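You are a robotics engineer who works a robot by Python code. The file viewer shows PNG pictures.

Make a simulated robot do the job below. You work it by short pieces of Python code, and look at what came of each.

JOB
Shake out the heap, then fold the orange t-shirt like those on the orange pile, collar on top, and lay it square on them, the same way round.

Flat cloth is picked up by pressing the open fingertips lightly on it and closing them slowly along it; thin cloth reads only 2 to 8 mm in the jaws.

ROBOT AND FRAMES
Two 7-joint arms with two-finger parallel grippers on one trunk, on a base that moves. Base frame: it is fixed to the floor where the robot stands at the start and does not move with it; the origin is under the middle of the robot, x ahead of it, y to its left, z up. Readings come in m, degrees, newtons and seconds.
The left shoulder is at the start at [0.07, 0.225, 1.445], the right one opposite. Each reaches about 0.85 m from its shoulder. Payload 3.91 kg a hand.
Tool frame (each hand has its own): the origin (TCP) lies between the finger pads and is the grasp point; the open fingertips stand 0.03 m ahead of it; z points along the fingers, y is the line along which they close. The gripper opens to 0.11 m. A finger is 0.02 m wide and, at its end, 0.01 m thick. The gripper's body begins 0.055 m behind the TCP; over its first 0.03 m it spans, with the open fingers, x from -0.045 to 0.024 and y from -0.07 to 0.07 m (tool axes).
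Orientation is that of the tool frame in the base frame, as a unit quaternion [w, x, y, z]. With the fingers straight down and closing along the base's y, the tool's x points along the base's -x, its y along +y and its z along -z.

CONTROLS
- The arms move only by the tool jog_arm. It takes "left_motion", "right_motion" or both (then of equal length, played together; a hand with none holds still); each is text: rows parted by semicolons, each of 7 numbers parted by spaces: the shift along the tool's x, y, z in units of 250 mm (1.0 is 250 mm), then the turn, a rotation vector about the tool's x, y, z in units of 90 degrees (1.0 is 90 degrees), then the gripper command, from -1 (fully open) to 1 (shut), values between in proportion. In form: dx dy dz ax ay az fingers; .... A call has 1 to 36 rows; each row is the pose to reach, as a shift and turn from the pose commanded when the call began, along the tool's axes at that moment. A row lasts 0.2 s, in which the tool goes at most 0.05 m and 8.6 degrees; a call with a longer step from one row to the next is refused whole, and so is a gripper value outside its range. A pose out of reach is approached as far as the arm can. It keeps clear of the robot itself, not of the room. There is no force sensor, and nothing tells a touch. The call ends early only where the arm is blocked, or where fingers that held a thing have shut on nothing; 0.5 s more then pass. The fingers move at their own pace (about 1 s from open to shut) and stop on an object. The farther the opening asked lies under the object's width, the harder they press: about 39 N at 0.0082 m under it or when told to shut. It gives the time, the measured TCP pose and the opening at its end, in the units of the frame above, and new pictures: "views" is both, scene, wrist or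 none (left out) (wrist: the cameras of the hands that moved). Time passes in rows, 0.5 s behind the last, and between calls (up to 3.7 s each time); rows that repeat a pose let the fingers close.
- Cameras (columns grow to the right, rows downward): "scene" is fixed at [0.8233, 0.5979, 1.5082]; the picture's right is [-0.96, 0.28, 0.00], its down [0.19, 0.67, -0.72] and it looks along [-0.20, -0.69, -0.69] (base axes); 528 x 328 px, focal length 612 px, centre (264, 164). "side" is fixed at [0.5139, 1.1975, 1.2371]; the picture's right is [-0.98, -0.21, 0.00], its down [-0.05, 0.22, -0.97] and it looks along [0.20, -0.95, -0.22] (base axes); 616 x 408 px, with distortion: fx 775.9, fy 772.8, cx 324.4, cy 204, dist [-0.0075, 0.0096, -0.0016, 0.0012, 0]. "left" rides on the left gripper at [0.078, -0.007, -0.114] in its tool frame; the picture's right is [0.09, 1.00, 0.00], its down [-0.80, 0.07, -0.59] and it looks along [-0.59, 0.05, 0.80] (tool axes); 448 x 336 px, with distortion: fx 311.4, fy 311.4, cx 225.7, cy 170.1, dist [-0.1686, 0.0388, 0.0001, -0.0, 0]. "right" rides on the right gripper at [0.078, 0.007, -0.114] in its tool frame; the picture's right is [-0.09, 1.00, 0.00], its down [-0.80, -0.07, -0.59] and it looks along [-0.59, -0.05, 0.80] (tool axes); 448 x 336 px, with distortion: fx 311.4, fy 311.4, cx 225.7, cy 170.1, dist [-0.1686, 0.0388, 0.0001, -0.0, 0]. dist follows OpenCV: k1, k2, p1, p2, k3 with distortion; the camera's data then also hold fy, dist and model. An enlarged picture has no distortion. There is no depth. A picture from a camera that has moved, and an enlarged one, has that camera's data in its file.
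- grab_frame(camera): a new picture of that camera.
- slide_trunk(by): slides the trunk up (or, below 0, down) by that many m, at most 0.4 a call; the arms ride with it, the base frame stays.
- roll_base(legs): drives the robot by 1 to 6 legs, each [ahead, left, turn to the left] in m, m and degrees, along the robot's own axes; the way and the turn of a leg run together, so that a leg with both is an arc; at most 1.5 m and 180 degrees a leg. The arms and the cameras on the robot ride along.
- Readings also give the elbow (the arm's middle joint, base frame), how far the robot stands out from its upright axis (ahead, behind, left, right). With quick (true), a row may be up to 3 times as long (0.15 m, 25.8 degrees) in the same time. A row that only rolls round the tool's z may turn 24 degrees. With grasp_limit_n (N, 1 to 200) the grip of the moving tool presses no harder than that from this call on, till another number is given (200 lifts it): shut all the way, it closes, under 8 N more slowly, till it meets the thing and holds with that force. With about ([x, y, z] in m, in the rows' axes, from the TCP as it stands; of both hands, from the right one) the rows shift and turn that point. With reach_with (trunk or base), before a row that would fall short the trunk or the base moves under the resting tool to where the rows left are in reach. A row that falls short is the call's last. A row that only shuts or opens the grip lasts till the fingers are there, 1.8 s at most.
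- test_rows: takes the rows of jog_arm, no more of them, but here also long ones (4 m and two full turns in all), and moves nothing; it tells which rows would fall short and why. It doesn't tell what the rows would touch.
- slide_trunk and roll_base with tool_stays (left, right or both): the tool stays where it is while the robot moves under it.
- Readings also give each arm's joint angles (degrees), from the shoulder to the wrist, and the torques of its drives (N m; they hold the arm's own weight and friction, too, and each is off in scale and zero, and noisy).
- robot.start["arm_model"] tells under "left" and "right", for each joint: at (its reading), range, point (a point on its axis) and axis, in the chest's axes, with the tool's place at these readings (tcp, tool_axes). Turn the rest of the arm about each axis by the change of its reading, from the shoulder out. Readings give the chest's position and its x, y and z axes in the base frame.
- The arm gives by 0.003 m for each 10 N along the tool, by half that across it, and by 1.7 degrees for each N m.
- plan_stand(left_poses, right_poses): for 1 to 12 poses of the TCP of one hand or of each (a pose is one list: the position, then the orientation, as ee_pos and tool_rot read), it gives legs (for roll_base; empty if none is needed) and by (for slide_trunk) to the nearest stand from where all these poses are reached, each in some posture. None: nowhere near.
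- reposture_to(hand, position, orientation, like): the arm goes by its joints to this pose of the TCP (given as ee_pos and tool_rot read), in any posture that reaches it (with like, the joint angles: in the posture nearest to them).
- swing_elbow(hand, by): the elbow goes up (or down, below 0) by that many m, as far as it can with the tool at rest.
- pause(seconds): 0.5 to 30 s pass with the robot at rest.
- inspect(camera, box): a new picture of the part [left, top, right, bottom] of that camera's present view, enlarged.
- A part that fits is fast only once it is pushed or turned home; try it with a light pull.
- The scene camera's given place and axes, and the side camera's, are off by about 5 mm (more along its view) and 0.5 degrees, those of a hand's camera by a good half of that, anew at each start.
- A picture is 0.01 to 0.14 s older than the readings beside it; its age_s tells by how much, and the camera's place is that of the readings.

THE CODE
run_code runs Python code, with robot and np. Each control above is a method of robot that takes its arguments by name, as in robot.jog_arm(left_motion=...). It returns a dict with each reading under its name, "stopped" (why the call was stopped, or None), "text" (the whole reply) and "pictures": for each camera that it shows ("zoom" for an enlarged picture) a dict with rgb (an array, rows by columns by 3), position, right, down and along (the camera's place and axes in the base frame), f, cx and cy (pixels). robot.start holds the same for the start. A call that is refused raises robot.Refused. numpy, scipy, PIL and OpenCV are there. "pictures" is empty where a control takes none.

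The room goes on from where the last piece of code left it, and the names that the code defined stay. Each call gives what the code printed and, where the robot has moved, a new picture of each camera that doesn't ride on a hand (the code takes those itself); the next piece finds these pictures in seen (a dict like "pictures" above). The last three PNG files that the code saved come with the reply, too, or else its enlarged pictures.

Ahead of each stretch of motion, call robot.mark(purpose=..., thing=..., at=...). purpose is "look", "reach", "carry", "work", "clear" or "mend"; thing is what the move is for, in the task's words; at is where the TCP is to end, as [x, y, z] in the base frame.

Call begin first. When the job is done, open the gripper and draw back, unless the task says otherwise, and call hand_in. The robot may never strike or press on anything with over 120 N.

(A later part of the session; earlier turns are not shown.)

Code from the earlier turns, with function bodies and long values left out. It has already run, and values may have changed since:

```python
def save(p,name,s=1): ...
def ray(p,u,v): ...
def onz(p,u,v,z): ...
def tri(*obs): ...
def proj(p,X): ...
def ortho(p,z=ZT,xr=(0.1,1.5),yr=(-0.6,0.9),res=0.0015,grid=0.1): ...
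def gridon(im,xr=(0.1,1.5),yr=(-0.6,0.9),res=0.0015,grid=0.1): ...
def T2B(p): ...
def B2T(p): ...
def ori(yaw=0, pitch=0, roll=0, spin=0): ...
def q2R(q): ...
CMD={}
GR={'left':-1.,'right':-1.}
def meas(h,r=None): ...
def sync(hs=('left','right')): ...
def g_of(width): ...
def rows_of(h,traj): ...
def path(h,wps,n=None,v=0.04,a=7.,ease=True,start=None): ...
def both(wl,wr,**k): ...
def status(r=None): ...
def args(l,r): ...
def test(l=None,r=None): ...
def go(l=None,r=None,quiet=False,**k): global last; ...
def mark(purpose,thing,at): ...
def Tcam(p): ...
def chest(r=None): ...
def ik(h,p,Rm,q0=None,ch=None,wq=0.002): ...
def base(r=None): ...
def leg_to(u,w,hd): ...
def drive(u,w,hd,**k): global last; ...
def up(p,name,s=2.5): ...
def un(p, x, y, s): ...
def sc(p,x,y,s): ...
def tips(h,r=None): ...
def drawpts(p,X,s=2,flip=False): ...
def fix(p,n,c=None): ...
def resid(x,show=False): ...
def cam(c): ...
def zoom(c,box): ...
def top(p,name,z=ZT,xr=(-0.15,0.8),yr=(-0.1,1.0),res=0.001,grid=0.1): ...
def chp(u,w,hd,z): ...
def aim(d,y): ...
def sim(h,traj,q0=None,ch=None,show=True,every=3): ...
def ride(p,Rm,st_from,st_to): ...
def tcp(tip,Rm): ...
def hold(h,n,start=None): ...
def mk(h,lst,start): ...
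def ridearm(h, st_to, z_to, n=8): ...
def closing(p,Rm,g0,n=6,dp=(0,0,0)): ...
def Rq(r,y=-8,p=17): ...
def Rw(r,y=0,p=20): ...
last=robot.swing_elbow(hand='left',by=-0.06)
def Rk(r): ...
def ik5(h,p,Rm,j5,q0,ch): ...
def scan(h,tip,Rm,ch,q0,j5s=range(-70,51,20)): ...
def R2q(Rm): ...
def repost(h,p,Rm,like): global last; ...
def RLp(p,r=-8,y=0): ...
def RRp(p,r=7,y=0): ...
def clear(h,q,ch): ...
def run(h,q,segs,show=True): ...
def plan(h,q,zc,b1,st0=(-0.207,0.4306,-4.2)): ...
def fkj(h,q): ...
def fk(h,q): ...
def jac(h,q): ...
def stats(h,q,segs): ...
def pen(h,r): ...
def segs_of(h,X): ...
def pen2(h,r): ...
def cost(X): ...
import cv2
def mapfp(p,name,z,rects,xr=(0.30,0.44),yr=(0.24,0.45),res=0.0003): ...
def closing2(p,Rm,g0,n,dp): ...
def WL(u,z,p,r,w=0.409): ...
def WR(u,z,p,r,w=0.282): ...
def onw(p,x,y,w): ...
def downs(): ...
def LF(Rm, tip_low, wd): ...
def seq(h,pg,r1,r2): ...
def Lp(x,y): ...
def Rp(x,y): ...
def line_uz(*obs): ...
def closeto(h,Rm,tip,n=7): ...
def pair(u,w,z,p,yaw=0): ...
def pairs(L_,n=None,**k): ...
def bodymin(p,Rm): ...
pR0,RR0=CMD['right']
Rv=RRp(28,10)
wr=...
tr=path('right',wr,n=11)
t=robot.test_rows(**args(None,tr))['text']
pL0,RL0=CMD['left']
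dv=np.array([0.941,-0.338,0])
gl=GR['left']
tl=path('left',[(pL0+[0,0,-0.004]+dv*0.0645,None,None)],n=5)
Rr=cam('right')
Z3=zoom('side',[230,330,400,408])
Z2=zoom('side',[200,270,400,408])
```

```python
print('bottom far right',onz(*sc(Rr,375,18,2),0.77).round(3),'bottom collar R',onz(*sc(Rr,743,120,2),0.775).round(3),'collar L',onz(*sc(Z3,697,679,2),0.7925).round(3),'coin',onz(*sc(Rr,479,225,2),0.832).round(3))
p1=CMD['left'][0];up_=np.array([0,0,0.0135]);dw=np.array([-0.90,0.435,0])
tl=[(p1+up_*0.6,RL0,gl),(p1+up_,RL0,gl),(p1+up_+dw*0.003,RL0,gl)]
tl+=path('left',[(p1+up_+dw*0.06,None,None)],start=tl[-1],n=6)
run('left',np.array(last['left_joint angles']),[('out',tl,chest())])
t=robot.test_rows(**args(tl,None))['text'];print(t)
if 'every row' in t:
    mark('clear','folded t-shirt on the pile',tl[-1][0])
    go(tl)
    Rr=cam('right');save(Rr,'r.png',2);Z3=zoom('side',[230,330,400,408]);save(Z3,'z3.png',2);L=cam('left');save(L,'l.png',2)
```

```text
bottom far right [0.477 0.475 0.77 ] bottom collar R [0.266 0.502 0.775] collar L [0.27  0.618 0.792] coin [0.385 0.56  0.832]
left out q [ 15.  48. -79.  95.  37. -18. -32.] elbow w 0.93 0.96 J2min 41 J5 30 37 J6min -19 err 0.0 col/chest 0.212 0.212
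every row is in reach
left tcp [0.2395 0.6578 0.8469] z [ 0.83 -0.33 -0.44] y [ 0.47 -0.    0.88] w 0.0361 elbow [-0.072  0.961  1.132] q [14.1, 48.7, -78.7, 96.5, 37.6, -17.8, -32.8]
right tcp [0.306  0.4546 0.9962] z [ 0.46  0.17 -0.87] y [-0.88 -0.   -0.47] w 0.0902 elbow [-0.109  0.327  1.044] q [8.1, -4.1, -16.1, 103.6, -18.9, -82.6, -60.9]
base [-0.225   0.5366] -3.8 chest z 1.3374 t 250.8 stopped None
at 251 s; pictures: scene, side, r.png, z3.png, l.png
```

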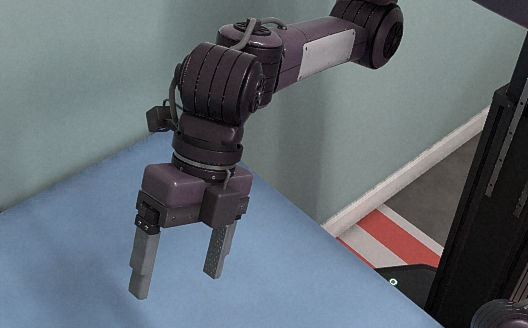

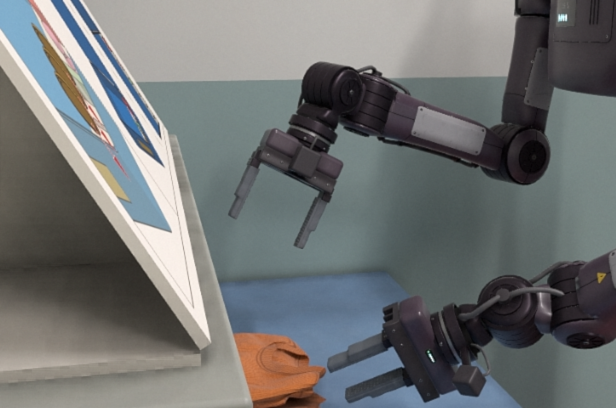

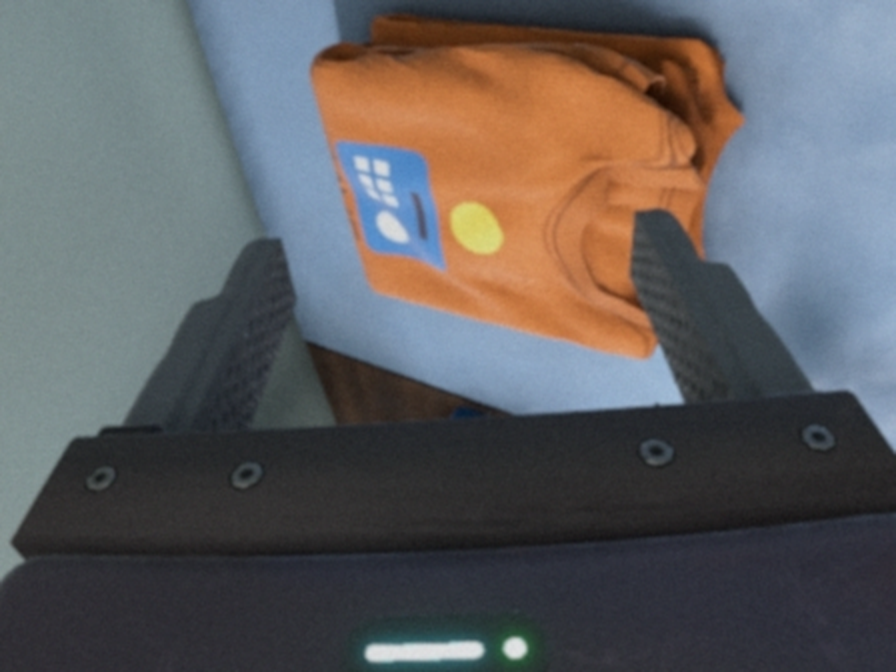

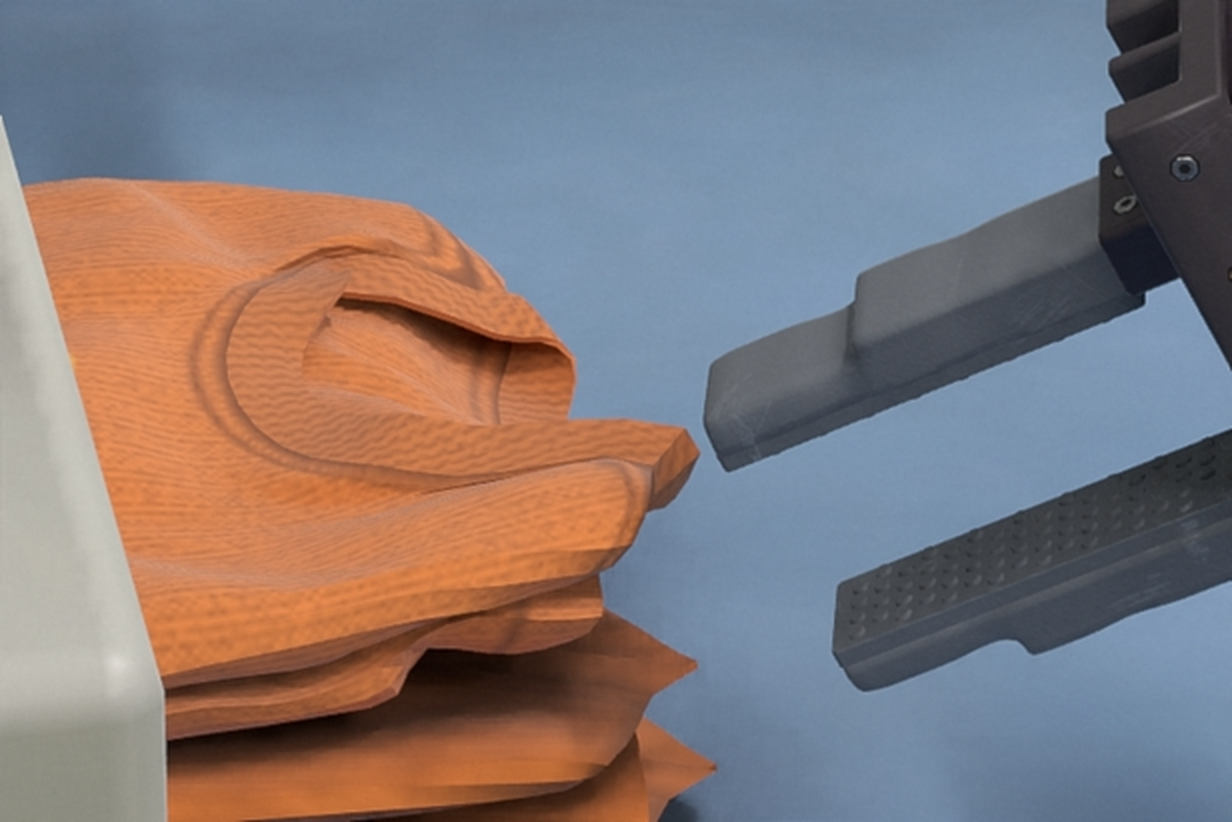

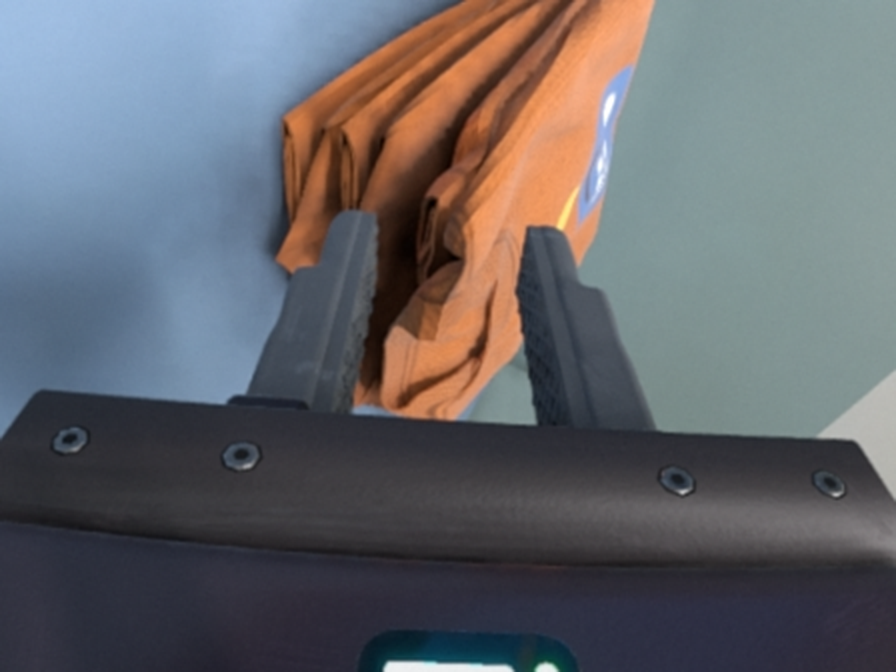

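```python
pL1=CMD['left'][0];Rv=RLp(28,-13)
wl=[(pL1+[-0.012,0.008,0.045],RLp(56,-18),g_of(0.05)),(tcp((0.27,0.665,0.93),RLp(40,-15)),RLp(40,-15),g_of(0.07)),(tcp((0.335,0.665,0.97),Rv),Rv,g_of(0.09))]
tl=path('left',wl,n=10)
a1=sim('left',tl);run('left',np.array(last['left_joint angles']),[('up',tl,chest())])
t=robot.test_rows(**args(tl,None))['text'];print(t)
if 'every row' in t:
    mark('clear','folded t-shirt on the pile',tl[-1][0])
    go(tl)
    Rr=cam('right');L=cam('left');save(L,'l.png',2)
    top(Rr,'tr.png',z=0.825,xr=(0.22,0.54),yr=(0.42,0.70),res=0.0005,grid=0.05);top(L,'tl.png',z=0.825,xr=(0.22,0.54),yr=(0.42,0.70),res=0.0005,grid=0.05)
```

```text
left 2 [ 17.  59. -75. 112.  26. -31. -26.] elbow [-0.07  1.    1.17] wrist [0.08 0.72 1.01] err 0.0
left 5 [ 26.  63. -63. 119. -16. -42.   4.] elbow [-0.05  1.01  1.21] wrist [0.13 0.72 1.09] err 0.0
left 8 [ 41.  52. -53. 108. -57. -37.  27.] elbow [0.01 0.97 1.2 ] wrist [0.22 0.72 1.15] err 0.0
left 9 [ 44.  50. -53. 104. -61. -35.  28.] elbow [0.02 0.96 1.2 ] wrist [0.23 0.71 1.16] err 0.0
left up q [ 44.  50. -53. 104. -61. -35.  28.] elbow w 0.96 1.01 J2min 50 J5 -61 36 J6min -42 err 0.0 col/chest 0.212 0.168
every row is in reach
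left tcp [0.3213 0.6719 0.9965] z [ 0.45 -0.23 -0.86] y [ 0.89 -0.    0.46] w 0.0904 elbow [0.023 0.964 1.2  ] q [44.0, 50.5, -53.2, 105.2, -61.5, -34.9, 29.2]
right tcp [0.3057 0.4546 0.9962] z [ 0.46  0.17 -0.87] y [-0.88 -0.   -0.47] w 0.0902 elbow [-0.11   0.326  1.045] q [8.0, -3.9, -16.2, 103.8, -18.9, -82.5, -60.9]
base [-0.225   0.5366] -3.8 chest z 1.3379 t 253.3 stopped None
at 253 s; pictures: scene, side, l.png, tr.png, tl.png
```

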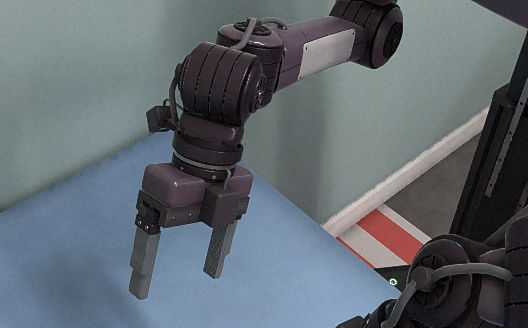

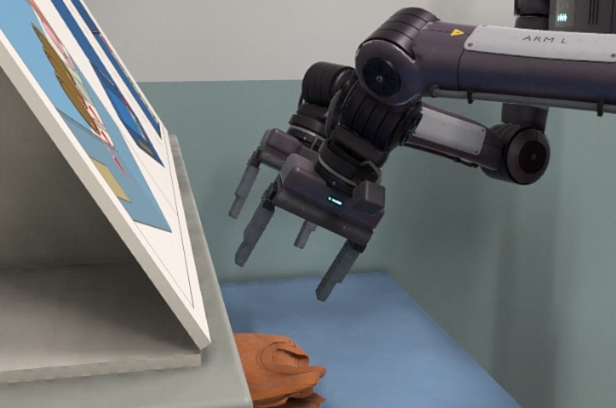

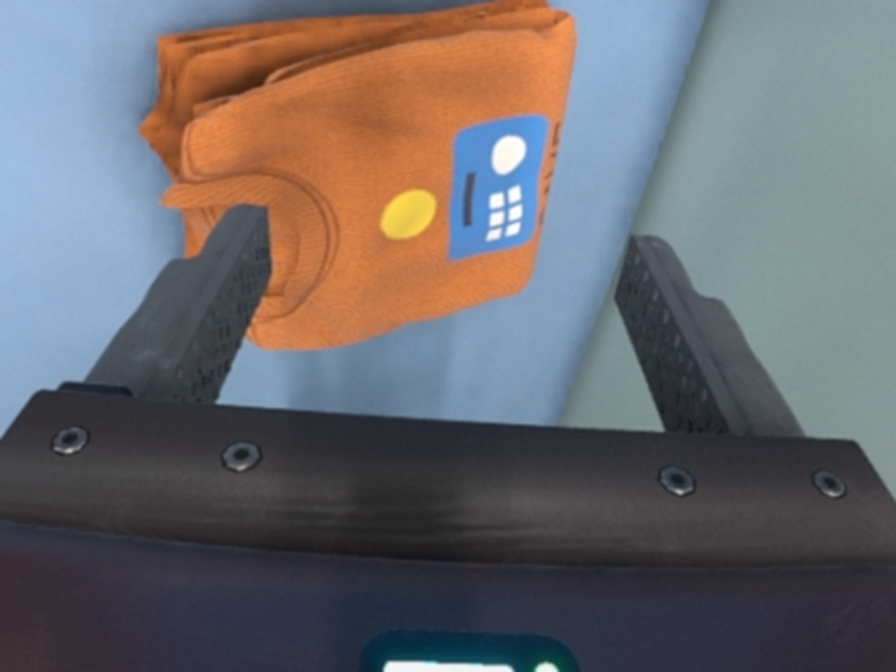

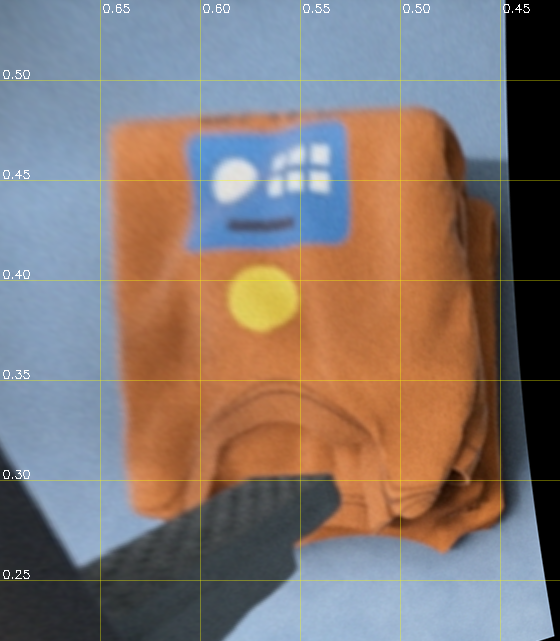

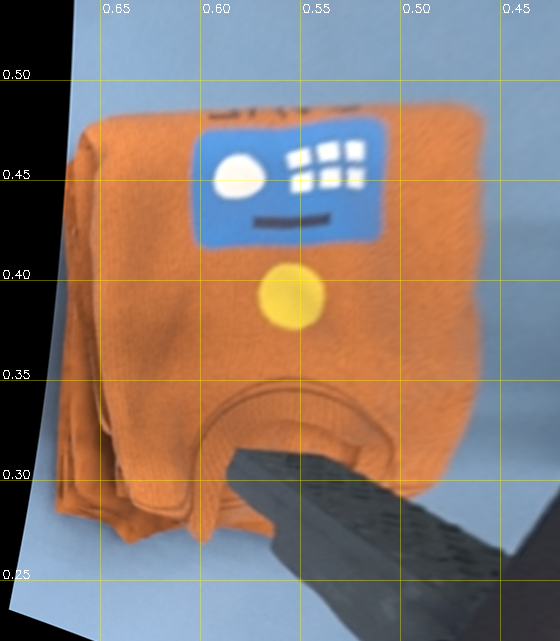

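```python
def l_(x,y): return sc(L,x,y,2)
def r_(x,y): return sc(Rr,x,y,2)
ZL=zoom('left',[55,0,305,188]);save(ZL,'zl.png',2.4)
ZR=zoom('right',[140,0,390,188]);save(ZR,'zr.png',2.4)
Z3=zoom('side',[230,320,350,408]);save(Z3,'z3.png',1.8)
for nm,a,b in(('coin',l_(408,213),r_(477,228)),('white',l_(508,154),r_(392,227)),('blue near right',l_(450,260),r_(425,155)),('blue far right',l_(533,240),r_(337,143)),('blue near left',l_(456,131),r_(444,268)),('far left',l_(572,16),r_(373,288)),('far right',l_(527,288),r_(313,65)),('neck',l_(338,228),r_(548,222)),('shoulder L',l_(188,125),r_(650,356))):
    X,e=tri(a,b);print(nm,X.round(3),e)
print('pile bottom near left',onz(*l_(159,38),0.765).round(3),'collar L bottom',onz(*l_(140,130),0.775).round(3),'near right',onz(*r_(718,52),0.765).round(3),'far right',onz(*r_(375,18),0.77).round(3))
```

```text
coin [0.387 0.562 0.832] [0.001, 0.001]
white [0.45  0.582 0.826] [0.001, 0.001]
blue near right [0.414 0.521 0.834] [0.0017, 0.0017]
blue far right [0.47  0.522 0.837] [0.0023, 0.0023]
blue near left [0.415 0.604 0.827] [0.0008, 0.0008]
far left [0.484 0.653 0.816] [0.0, 0.0]
far right [0.475 0.477 0.836] [0.0023, 0.0023]
neck [0.35  0.555 0.822] [0.0016, 0.0016]
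shoulder L [0.286 0.632 0.823] [0.003, 0.003]
pile bottom near left [0.287 0.648 0.765] collar L bottom [0.268 0.608 0.775] near right [0.284 0.475 0.765] far right [0.476 0.475 0.77 ]
at 253 s; pictures: zl.png, zr.png, z3.png
```

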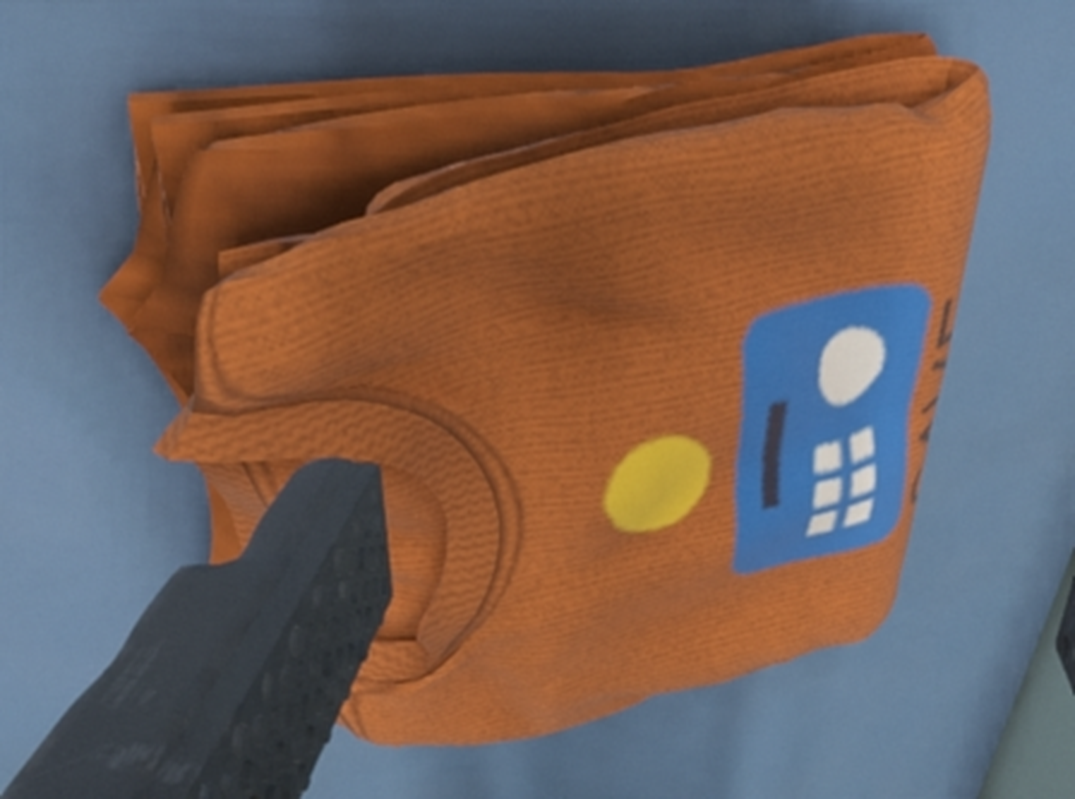

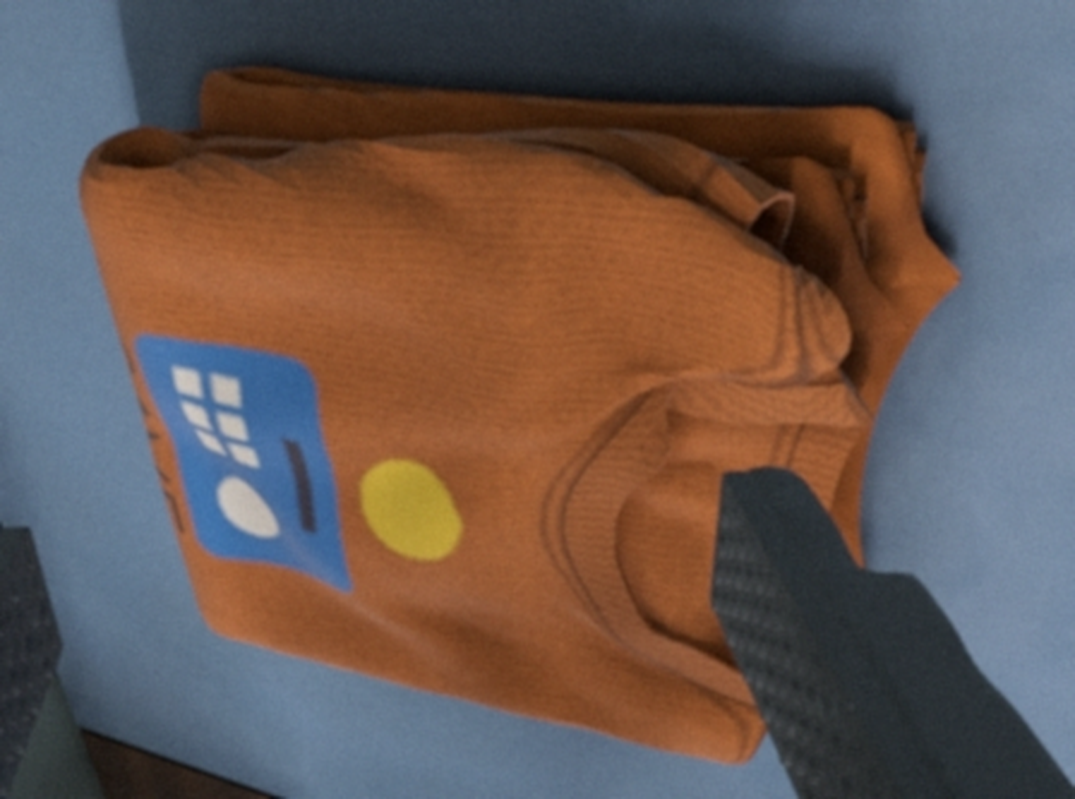

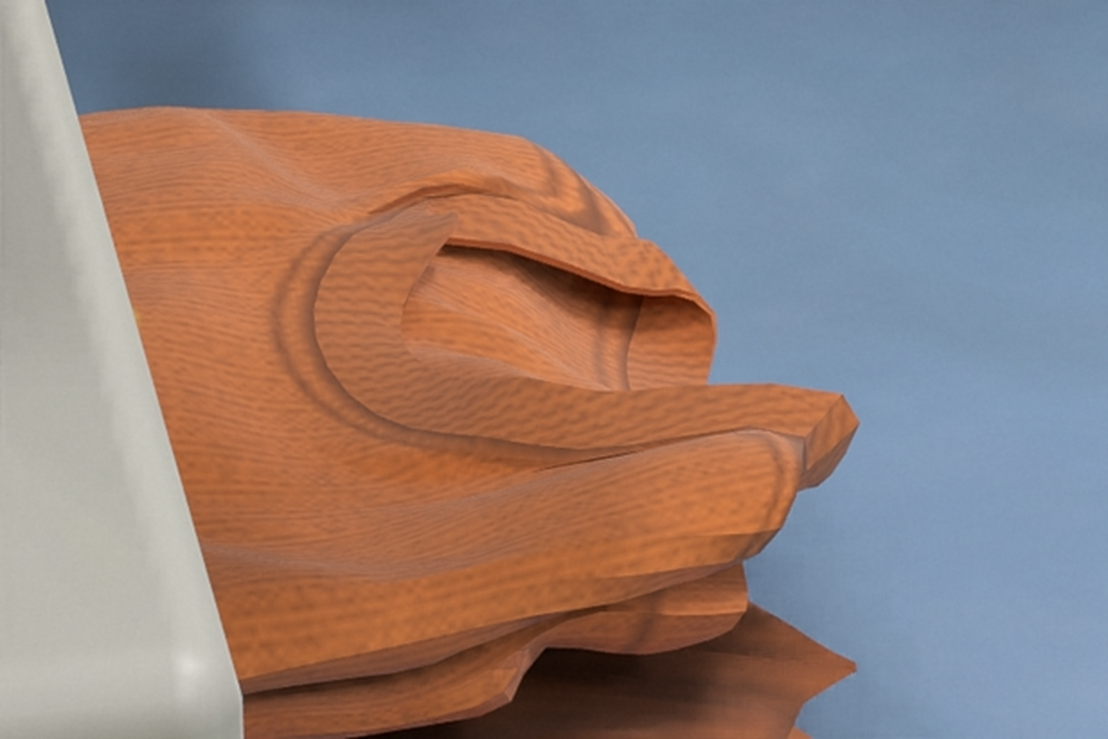

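```python
for x,y in((85,115),(160,106),(300,115),(520,136)):
    print([onw(*sc(Z3,x,y,1.8),w).round(3) for w in(0.48,0.50,0.52)])
for x,y in((380,745),(520,742),(650,697),(760,668),(870,638)):
    print('L sil',[onw(*sc(ZL,x,y,2.4),w).round(3) for w in(0.475,0.485,0.495)])
# plane-sweep on the rib texture
def orthog(p,z,xr,yr,res):
    g=cv2.cvtColor(np.ascontiguousarray(ortho(p,z,xr,yr,res)),cv2.COLOR_RGB2GRAY).astype(np.float32)
    return cv2.GaussianBlur(g,(0,0),1.0)-cv2.GaussianBlur(g,(0,0),3.0)
print('fold loop right',tri(sc(ZR,85,170,2.4),sc(ZL,885,620,2.4)))
print('collar R',tri(sc(ZR,872,420,2.4),sc(Z3,708,300,1.8)),'collar L',tri(sc(ZL,155,450,2.4),sc(Z3,857,420,1.8)))
```

```text
[array([0.367, 0.48 , 0.836]), array([0.369, 0.5  , 0.844]), array([0.371, 0.52 , 0.852])]
[array([0.355, 0.48 , 0.836]), array([0.357, 0.5  , 0.844]), array([0.36 , 0.52 , 0.852])]
[array([0.332, 0.48 , 0.833]), array([0.335, 0.5  , 0.841]), array([0.338, 0.52 , 0.849])]
[array([0.296, 0.48 , 0.826]), array([0.299, 0.5  , 0.834]), array([0.303, 0.52 , 0.842])]
L sil [array([0.301, 0.475, 0.822]), array([0.3  , 0.485, 0.83 ]), array([0.3  , 0.495, 0.839])]
L sil [array([0.342, 0.475, 0.837]), array([0.339, 0.485, 0.845]), array([0.337, 0.495, 0.853])]
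L sil [array([0.387, 0.475, 0.835]), array([0.384, 0.485, 0.843]), array([0.38 , 0.495, 0.851])]
L sil [array([0.427, 0.475, 0.838]), array([0.422, 0.485, 0.845]), array([0.417, 0.495, 0.853])]
L sil [array([0.47 , 0.475, 0.839]), array([0.464, 0.485, 0.847]), array([0.457, 0.495, 0.855])]
fold loop right (array([0.4768, 0.4773, 0.834 ]), [0.0022, 0.0022])
collar R (array([0.2731, 0.5212, 0.8119]), [0.0006, 0.0006]) collar L (array([0.2673, 0.5998, 0.8262]), [0.0014, 0.0014])
at 253 s; pictures: none, as the robot has not moved
```

```python
Rp_=RRp(2,6)
st0=(*base()[0],base()[1]);st1=(-0.135,0.5366,-3.8)
p,Rm=ride(*CMD['right'][:2],st0,st1)
def pat(start=None):
    a=path('right',[(tcp((0.413,0.493,0.875),Rp_),Rp_,g_of(0.072)),(tcp((0.415,0.497,0.84),Rp_),None,None)],n=7,start=start)
    return a+[(tcp((0.415,0.497,z),Rp_),Rp_,g_of(0.072)) for z in(0.828,0.818,0.812,0.811,0.811)]
tr=pat((p,Rm,GR['right']))
run('right',np.array(last['right_joint angles']),[('pat',tr,chp(*st1,1.3375))])
r=stats('right',np.array(last['right_joint angles']),[('pat',tr,chp(*st1,1.3375))])
if r[:,8].max()<0.001 and r[:,1].min()>-12:
    mark('work','folded t-shirt: pat it flat on the pile',tr[-1][0])
    drive(*st1)
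    tr=pat();t=robot.test_rows(**args(None,tr))['text'];print(t)
    if 'every row' in t:
        go(None,tr);print(tips('right').round(3)[[0,4]])
        L=cam('left');save(L,'l.png',2);Rr=cam('right');save(Rr,'r.png',2)
```

```text
right pat q [ 26. -11. -15.  56. -14. -81. -61.] elbow w 0.34 0.37 J2min -12 J5 -19 -14 J6min -92 err 0.0 col/chest 0.111 0.061
at 253 s; pictures: none, as the robot has not moved
```

```python
Rp_=RRp(3,0);Rq_=RRp(8,2)
def pat(start=None):
    a=path('right',[(tcp((0.412,0.488,0.88),Rq_),Rq_,g_of(0.072)),(tcp((0.415,0.497,0.845),Rp_),Rp_,None)],n=7,start=start)
    return a+[(tcp((0.415,0.497,z),Rp_),Rp_,g_of(0.072)) for z in(0.83,0.819,0.813,0.812,0.812)]
tr=pat((p,Rm,GR['right']))
run('right',np.array(last['right_joint angles']),[('pat',tr,chp(*st1,1.3375))])
r=stats('right',np.array(last['right_joint angles']),[('pat',tr,chp(*st1,1.3375))])
if r[:,8].max()<0.001 and r[:,1].min()>-10:
    mark('work','folded t-shirt: pat it flat on the pile',tr[-1][0])
    drive(*st1)
    tr=pat();t=robot.test_rows(**args(None,tr))['text'];print(t)
    if 'every row' in t:
        go(None,tr);print(tips('right').round(3)[[0,4]])
        L=cam('left');save(L,'l.png',2);Rr=cam('right');save(Rr,'r.png',2)
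```

```text
right pat q [ 28. -10. -24.  55. -12. -82. -57.] elbow w 0.33 0.36 J2min -10 J5 -19 -12 J6min -90 err 0.0 col/chest 0.117 0.066
at 253 s; pictures: none, as the robot has not moved
```

```python
st1=(-0.135,0.55,-3.8)
mark('work','folded t-shirt: pat it flat on the pile',tcp((0.415,0.497,0.812),Rp_))
drive(*st1)
tr=pat();a2=sim('right',tr);t=robot.test_rows(**args(None,tr))['text'];print(t)
if 'every row' in t:
    go(None,tr);print(tips('right').round(3)[[0,4]])
    L=cam('left');save(L,'l.png',2);Rr=cam('right');save(Rr,'r.png',2)
```

```text
left tcp [0.4102 0.6847 0.996 ] z [ 0.46 -0.23 -0.86] y [ 0.88 -0.    0.47] w 0.0904 elbow [0.11  0.979 1.2  ] q [43.7, 50.8, -53.2, 105.7, -60.9, -35.2, 29.0]
right tcp [0.3955 0.4682 0.9963] z [ 0.46  0.17 -0.87] y [-0.88 -0.   -0.47] w 0.0902 elbow [-0.021  0.34   1.045] q [7.9, -4.0, -16.2, 103.9, -18.9, -82.5, -60.9]
base [-0.1337  0.5465] -4.0 chest z 1.3379 t 255.2 stopped None
right 2 [ 15.  -6. -18.  91. -17. -88. -59.] elbow [0.01 0.35 1.05] wrist [0.34 0.46 1.14] err 0.0
right 5 [ 25.  -9. -21.  67. -14. -88. -58.] elbow [0.06 0.36 1.08] wrist [0.4  0.49 1.08] err 0.0
right 8 [ 27.  -9. -22.  57. -12. -83. -58.] elbow [0.07 0.36 1.08] wrist [0.4  0.5  1.04] err 0.0
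right 11 [ 28.  -9. -22.  56. -12. -82. -58.] elbow [0.07 0.36 1.09] wrist [0.4  0.5  1.03] err 0.0
every row is in reach
left tcp [0.4095 0.6848 0.9961] z [ 0.46 -0.23 -0.86] y [ 0.88 -0.    0.47] w 0.0904 elbow [0.111 0.978 1.2  ] q [43.7, 50.7, -53.3, 105.6, -60.8, -35.2, 28.9]
right tcp [0.414  0.4971 0.8446] z [ 0.05  0.   -1.  ] y [-1.   -0.   -0.05] w 0.072 elbow [0.071 0.361 1.084] q [27.1, -8.8, -22.3, 57.5, -13.4, -82.4, -56.8]
base [-0.1339  0.5465] -4.0 chest z 1.338 t 257.6 stopped None
[[0.451 0.507 0.817]
 [0.38  0.507 0.813]]
at 258 s; pictures: scene, side, l.png, r.png
```

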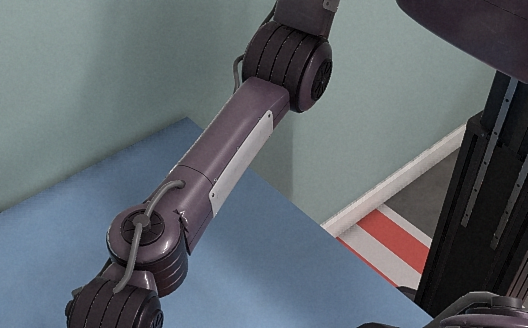

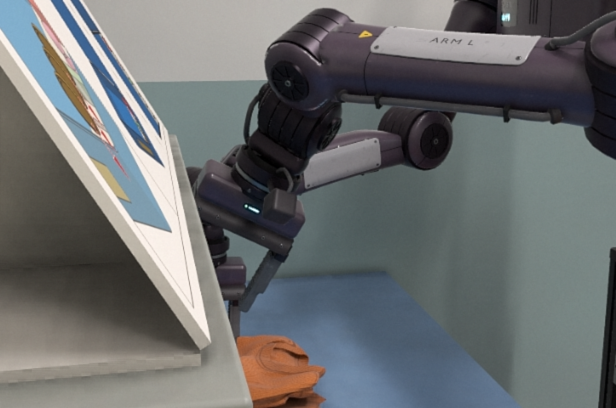

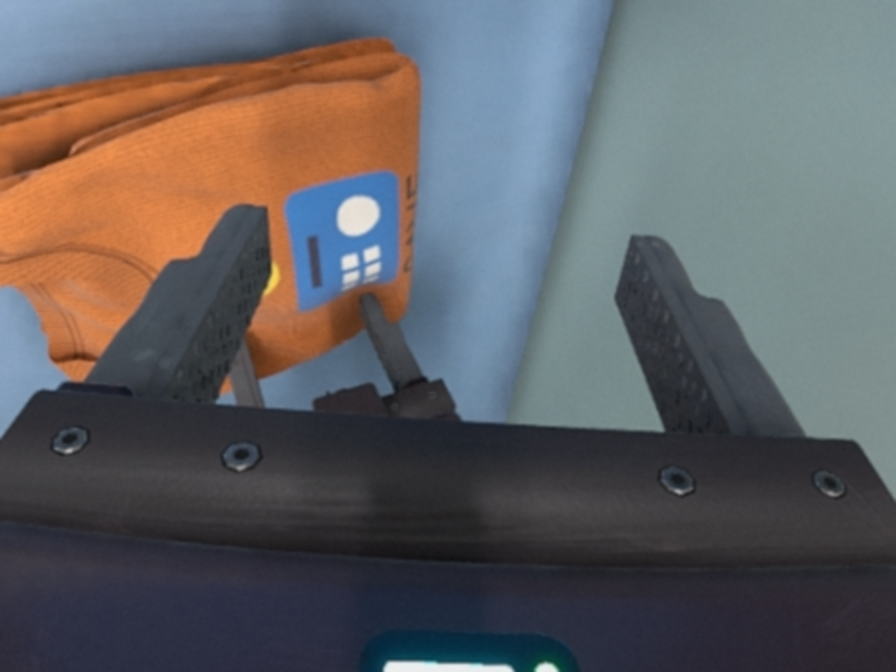

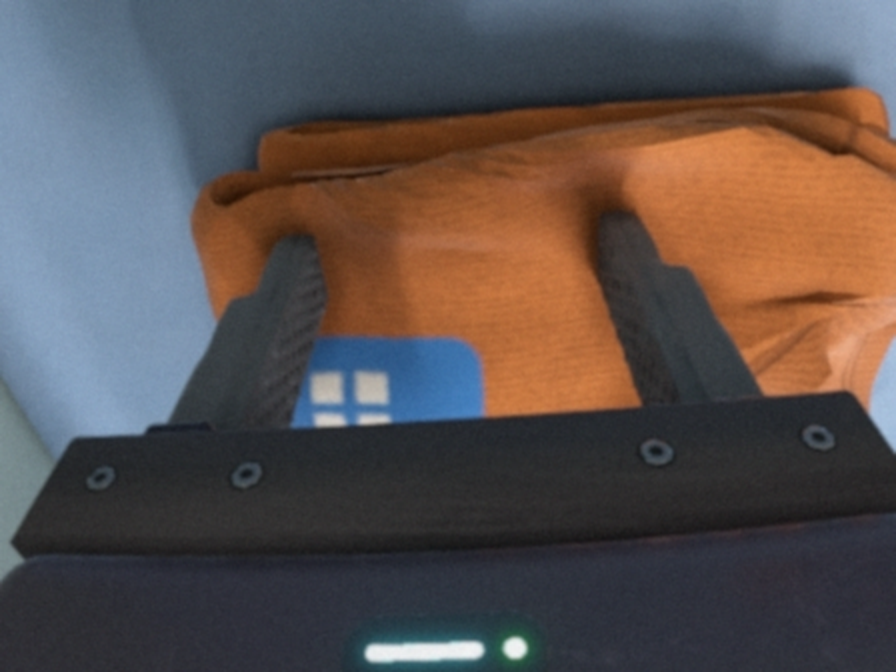

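```python
g_=GR['right']
tr=[(tcp((0.415,0.497,z),Rp_),Rp_,g_) for z in(0.808,0.807,0.815,0.835)]
Rv=RRp(24,7)
tr+=path('right',[(tcp((0.413,0.494,0.88),Rq_),Rq_,g_of(0.08)),(tcp((0.385,0.47,0.965),Rv),Rv,-1.0)],start=tr[-1],n=6,ease=False)
tl=[(CMD['left'][0],CMD['left'][1],GR['left'] if k<4 else -1.0) for k in range(len(tr))]
a2=sim('right',tr);t=robot.test_rows(**args(tl,tr))['text'];print(t)
if 'every row' in t:
    mark('clear','folded t-shirt on the pile',tr[-1][0])
    go(tl,tr)
    L=cam('left');save(L,'l.png',2);Rr=cam('right');save(Rr,'r.png',2);Z3=zoom('side',[230,320,350,408]);save(Z3,'z3.png',1.8)
```

```text
right 2 [ 28.  -9. -22.  56. -13. -82. -57.] elbow [0.07 0.36 1.09] wrist [0.4  0.5  1.03] err 0.0
right 5 [ 22.  -8. -20.  75. -16. -89. -57.] elbow [0.05 0.36 1.07] wrist [0.38 0.49 1.1 ] err 0.0
right 8 [ 12.  -4. -19.  97. -18. -89. -57.] elbow [-0.    0.34  1.05] wrist [0.32 0.46 1.15] err 0.0
right 9 [  8.  -3. -18. 105. -19. -88. -58.] elbow [-0.02  0.34  1.04] wrist [0.3  0.44 1.16] err 0.0
every row is in reach
left tcp [0.4104 0.685  0.9958] z [ 0.45 -0.23 -0.86] y [ 0.88 -0.    0.47] w 0.1099 elbow [0.111 0.978 1.2  ] q [43.7, 50.7, -53.2, 105.4, -61.0, -35.0, 29.0]
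right tcp [0.3726 0.4659 0.9927] z [ 0.41  0.12 -0.91] y [-0.91 -0.   -0.41] w 0.1097 elbow [-0.026  0.332  1.043] q [7.1, -2.4, -18.4, 106.0, -20.2, -88.0, -56.6]
base [-0.1339  0.5465] -4.0 chest z 1.3378 t 260.2 stopped None
at 260 s; pictures: scene, side, l.png, r.png, z3.png
```

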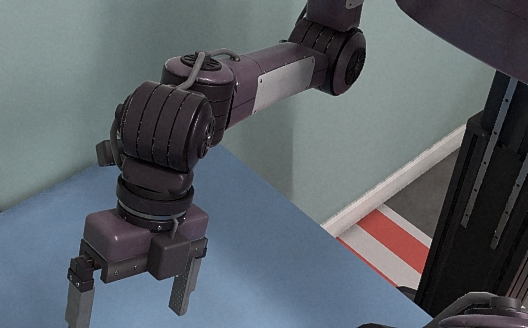

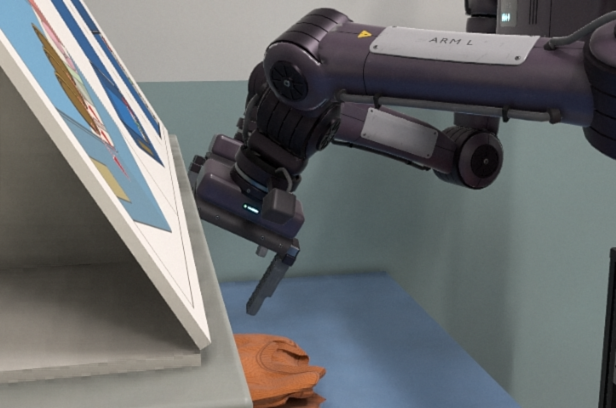

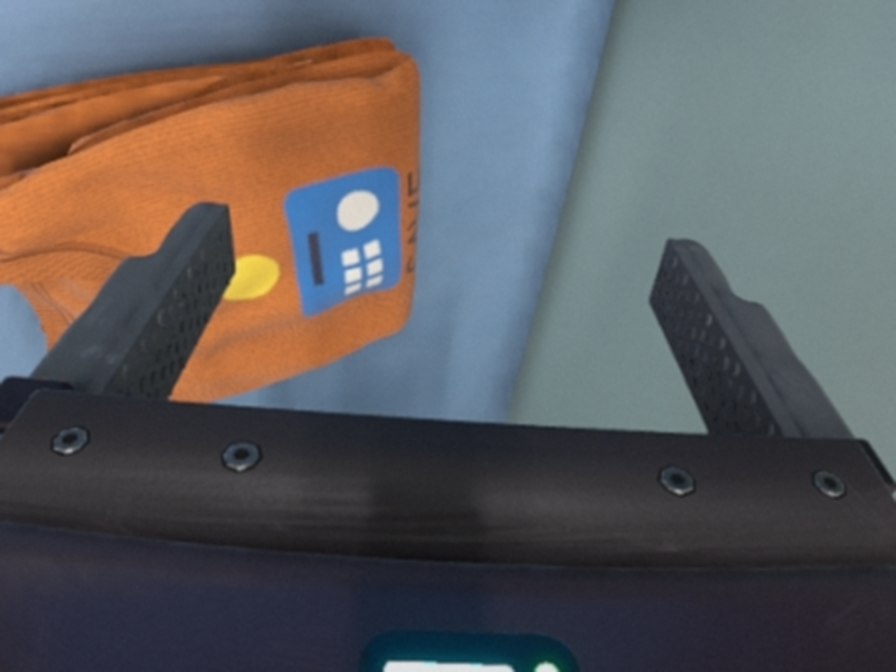

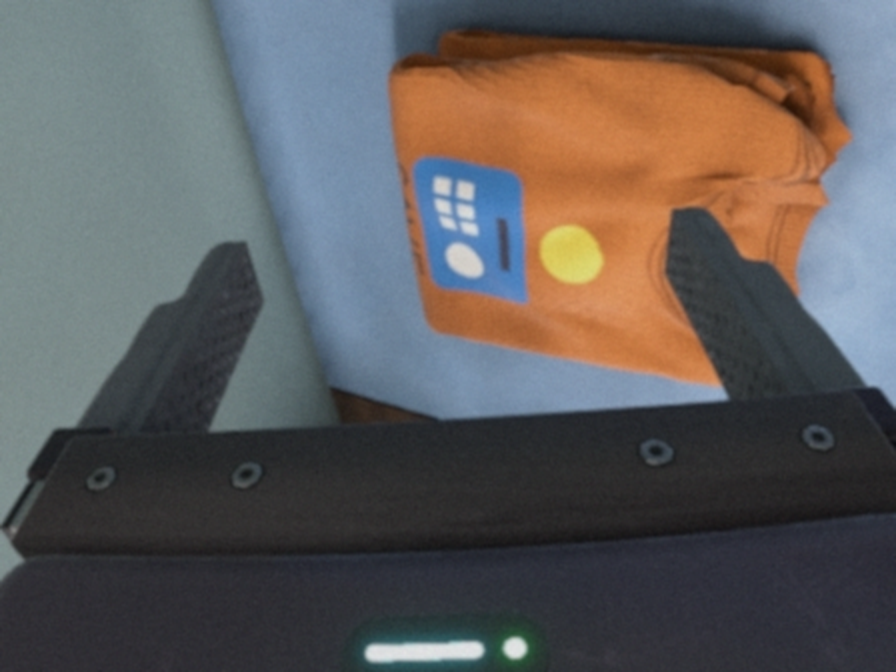

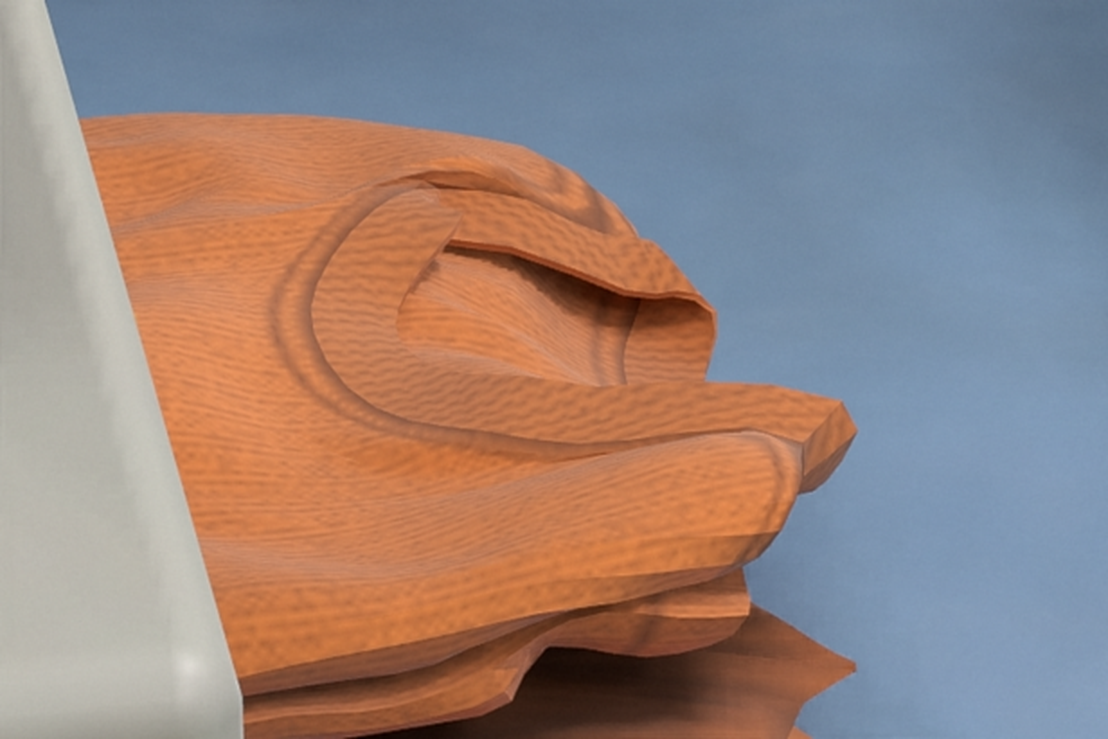

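```python
for nm,a,b in(('coin',l_(250,277),r_(572,254)),('white',l_(357,210),r_(464,261)),('blue near right',l_(305,314),r_(519,175)),('blue far right',l_(397,286),r_(417,161)),('far right',l_(405,325),r_(391,75)),('far left',l_(416,62),r_(433,330))):
    X,e=tri(a,b);print(nm,X.round(3),e)
mark('clear','folded t-shirt on the pile',CMD['right'][0]+[-0.14,0,0])
drive(-0.275,0.5465,-4.0)
L=cam('left');Rr=cam('right');save(L,'l.png',2);save(Rr,'r.png',2)
top(L,'tl.png',z=0.82,xr=(0.22,0.54),yr=(0.42,0.70),res=0.0005,grid=0.05);
```

```text
coin [0.389 0.56  0.832] [0.0016, 0.0016]
white [0.45  0.581 0.827] [0.0007, 0.0007]
blue near right [0.415 0.52  0.831] [0.0007, 0.0007]
blue far right [0.471 0.521 0.83 ] [0.0019, 0.0019]
far right [0.481 0.477 0.827] [0.001, 0.001]
far left [0.484 0.653 0.817] [0.0018, 0.0018]
left tcp [0.2692 0.6845 0.9963] z [ 0.46 -0.23 -0.86] y [ 0.88 -0.    0.47] w 0.1099 elbow [-0.029  0.978  1.2  ] q [43.7, 50.7, -53.2, 105.4, -61.0, -35.1, 28.9]
right tcp [0.2317 0.4656 0.9926] z [ 0.41  0.12 -0.91] y [-0.91 -0.   -0.41] w 0.1097 elbow [-0.166  0.332  1.043] q [7.2, -2.4, -18.4, 105.8, -20.2, -88.0, -56.6]
base [-0.2795  0.5441] -3.8 chest z 1.3379 t 262.1 stopped None
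at 262 s; pictures: scene, side, l.png, r.png, tl.png
```

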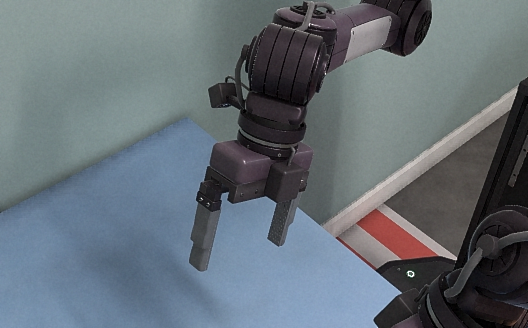

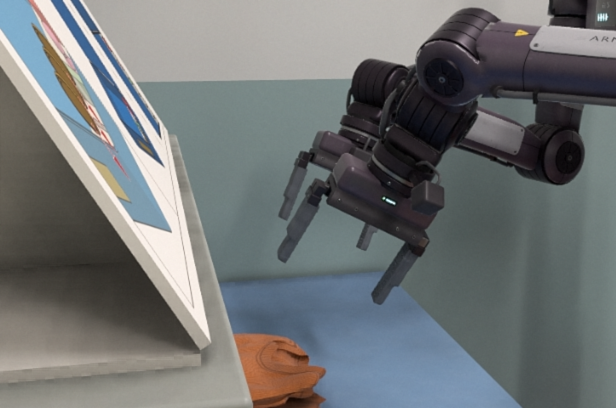

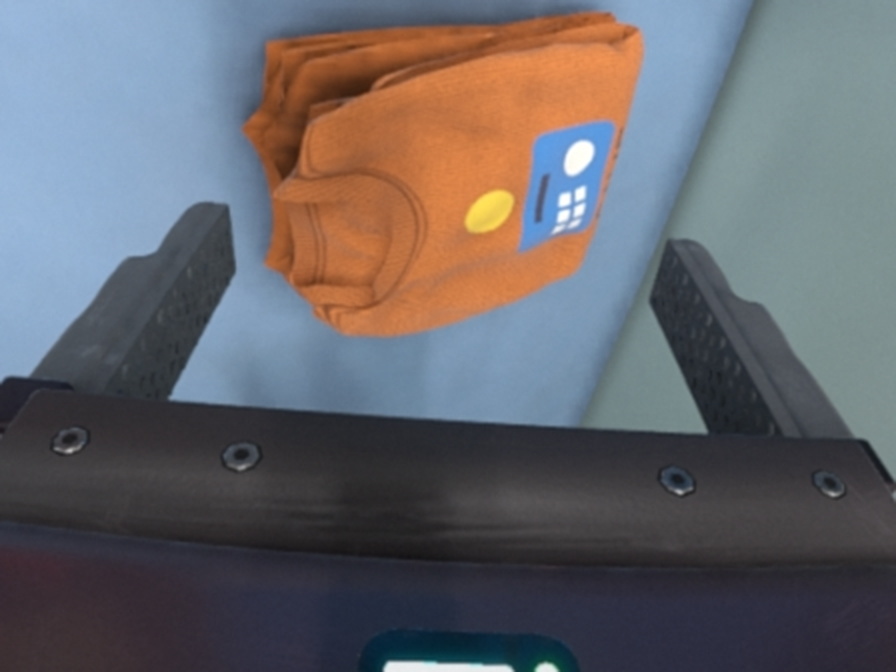

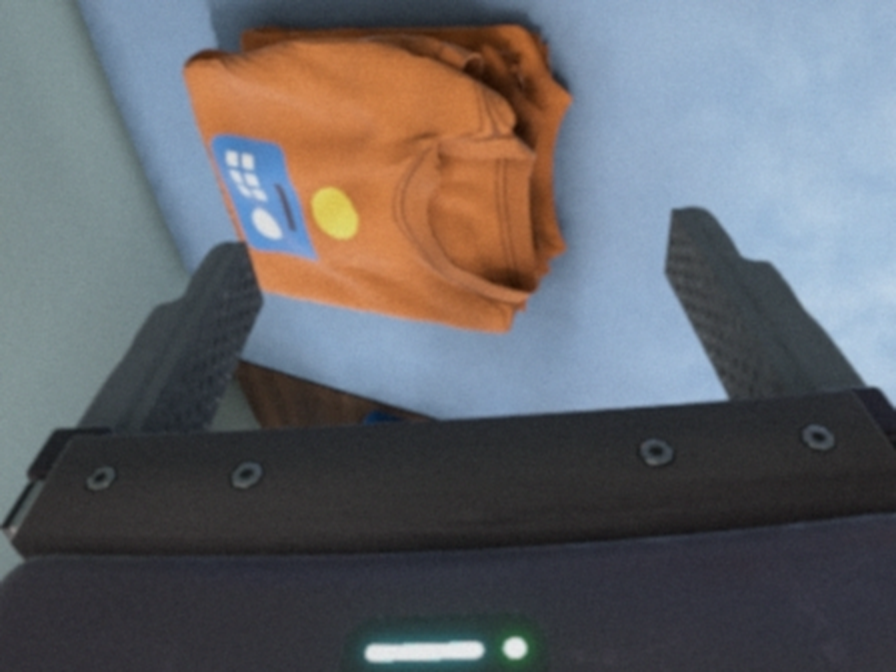

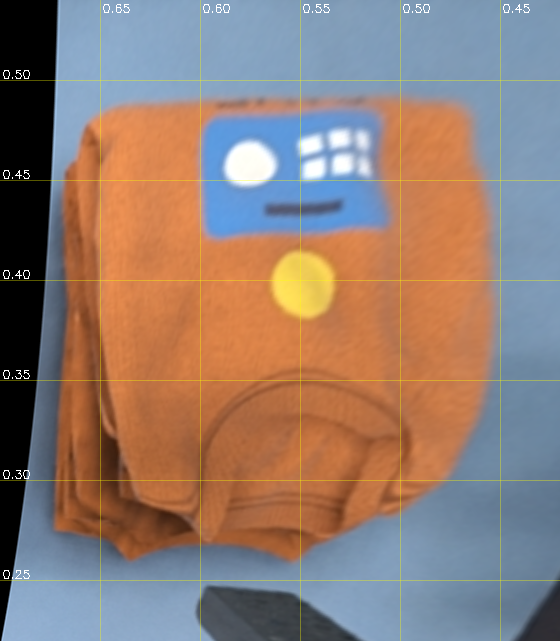

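Request:
hand_in()

```text
Handed in.
```

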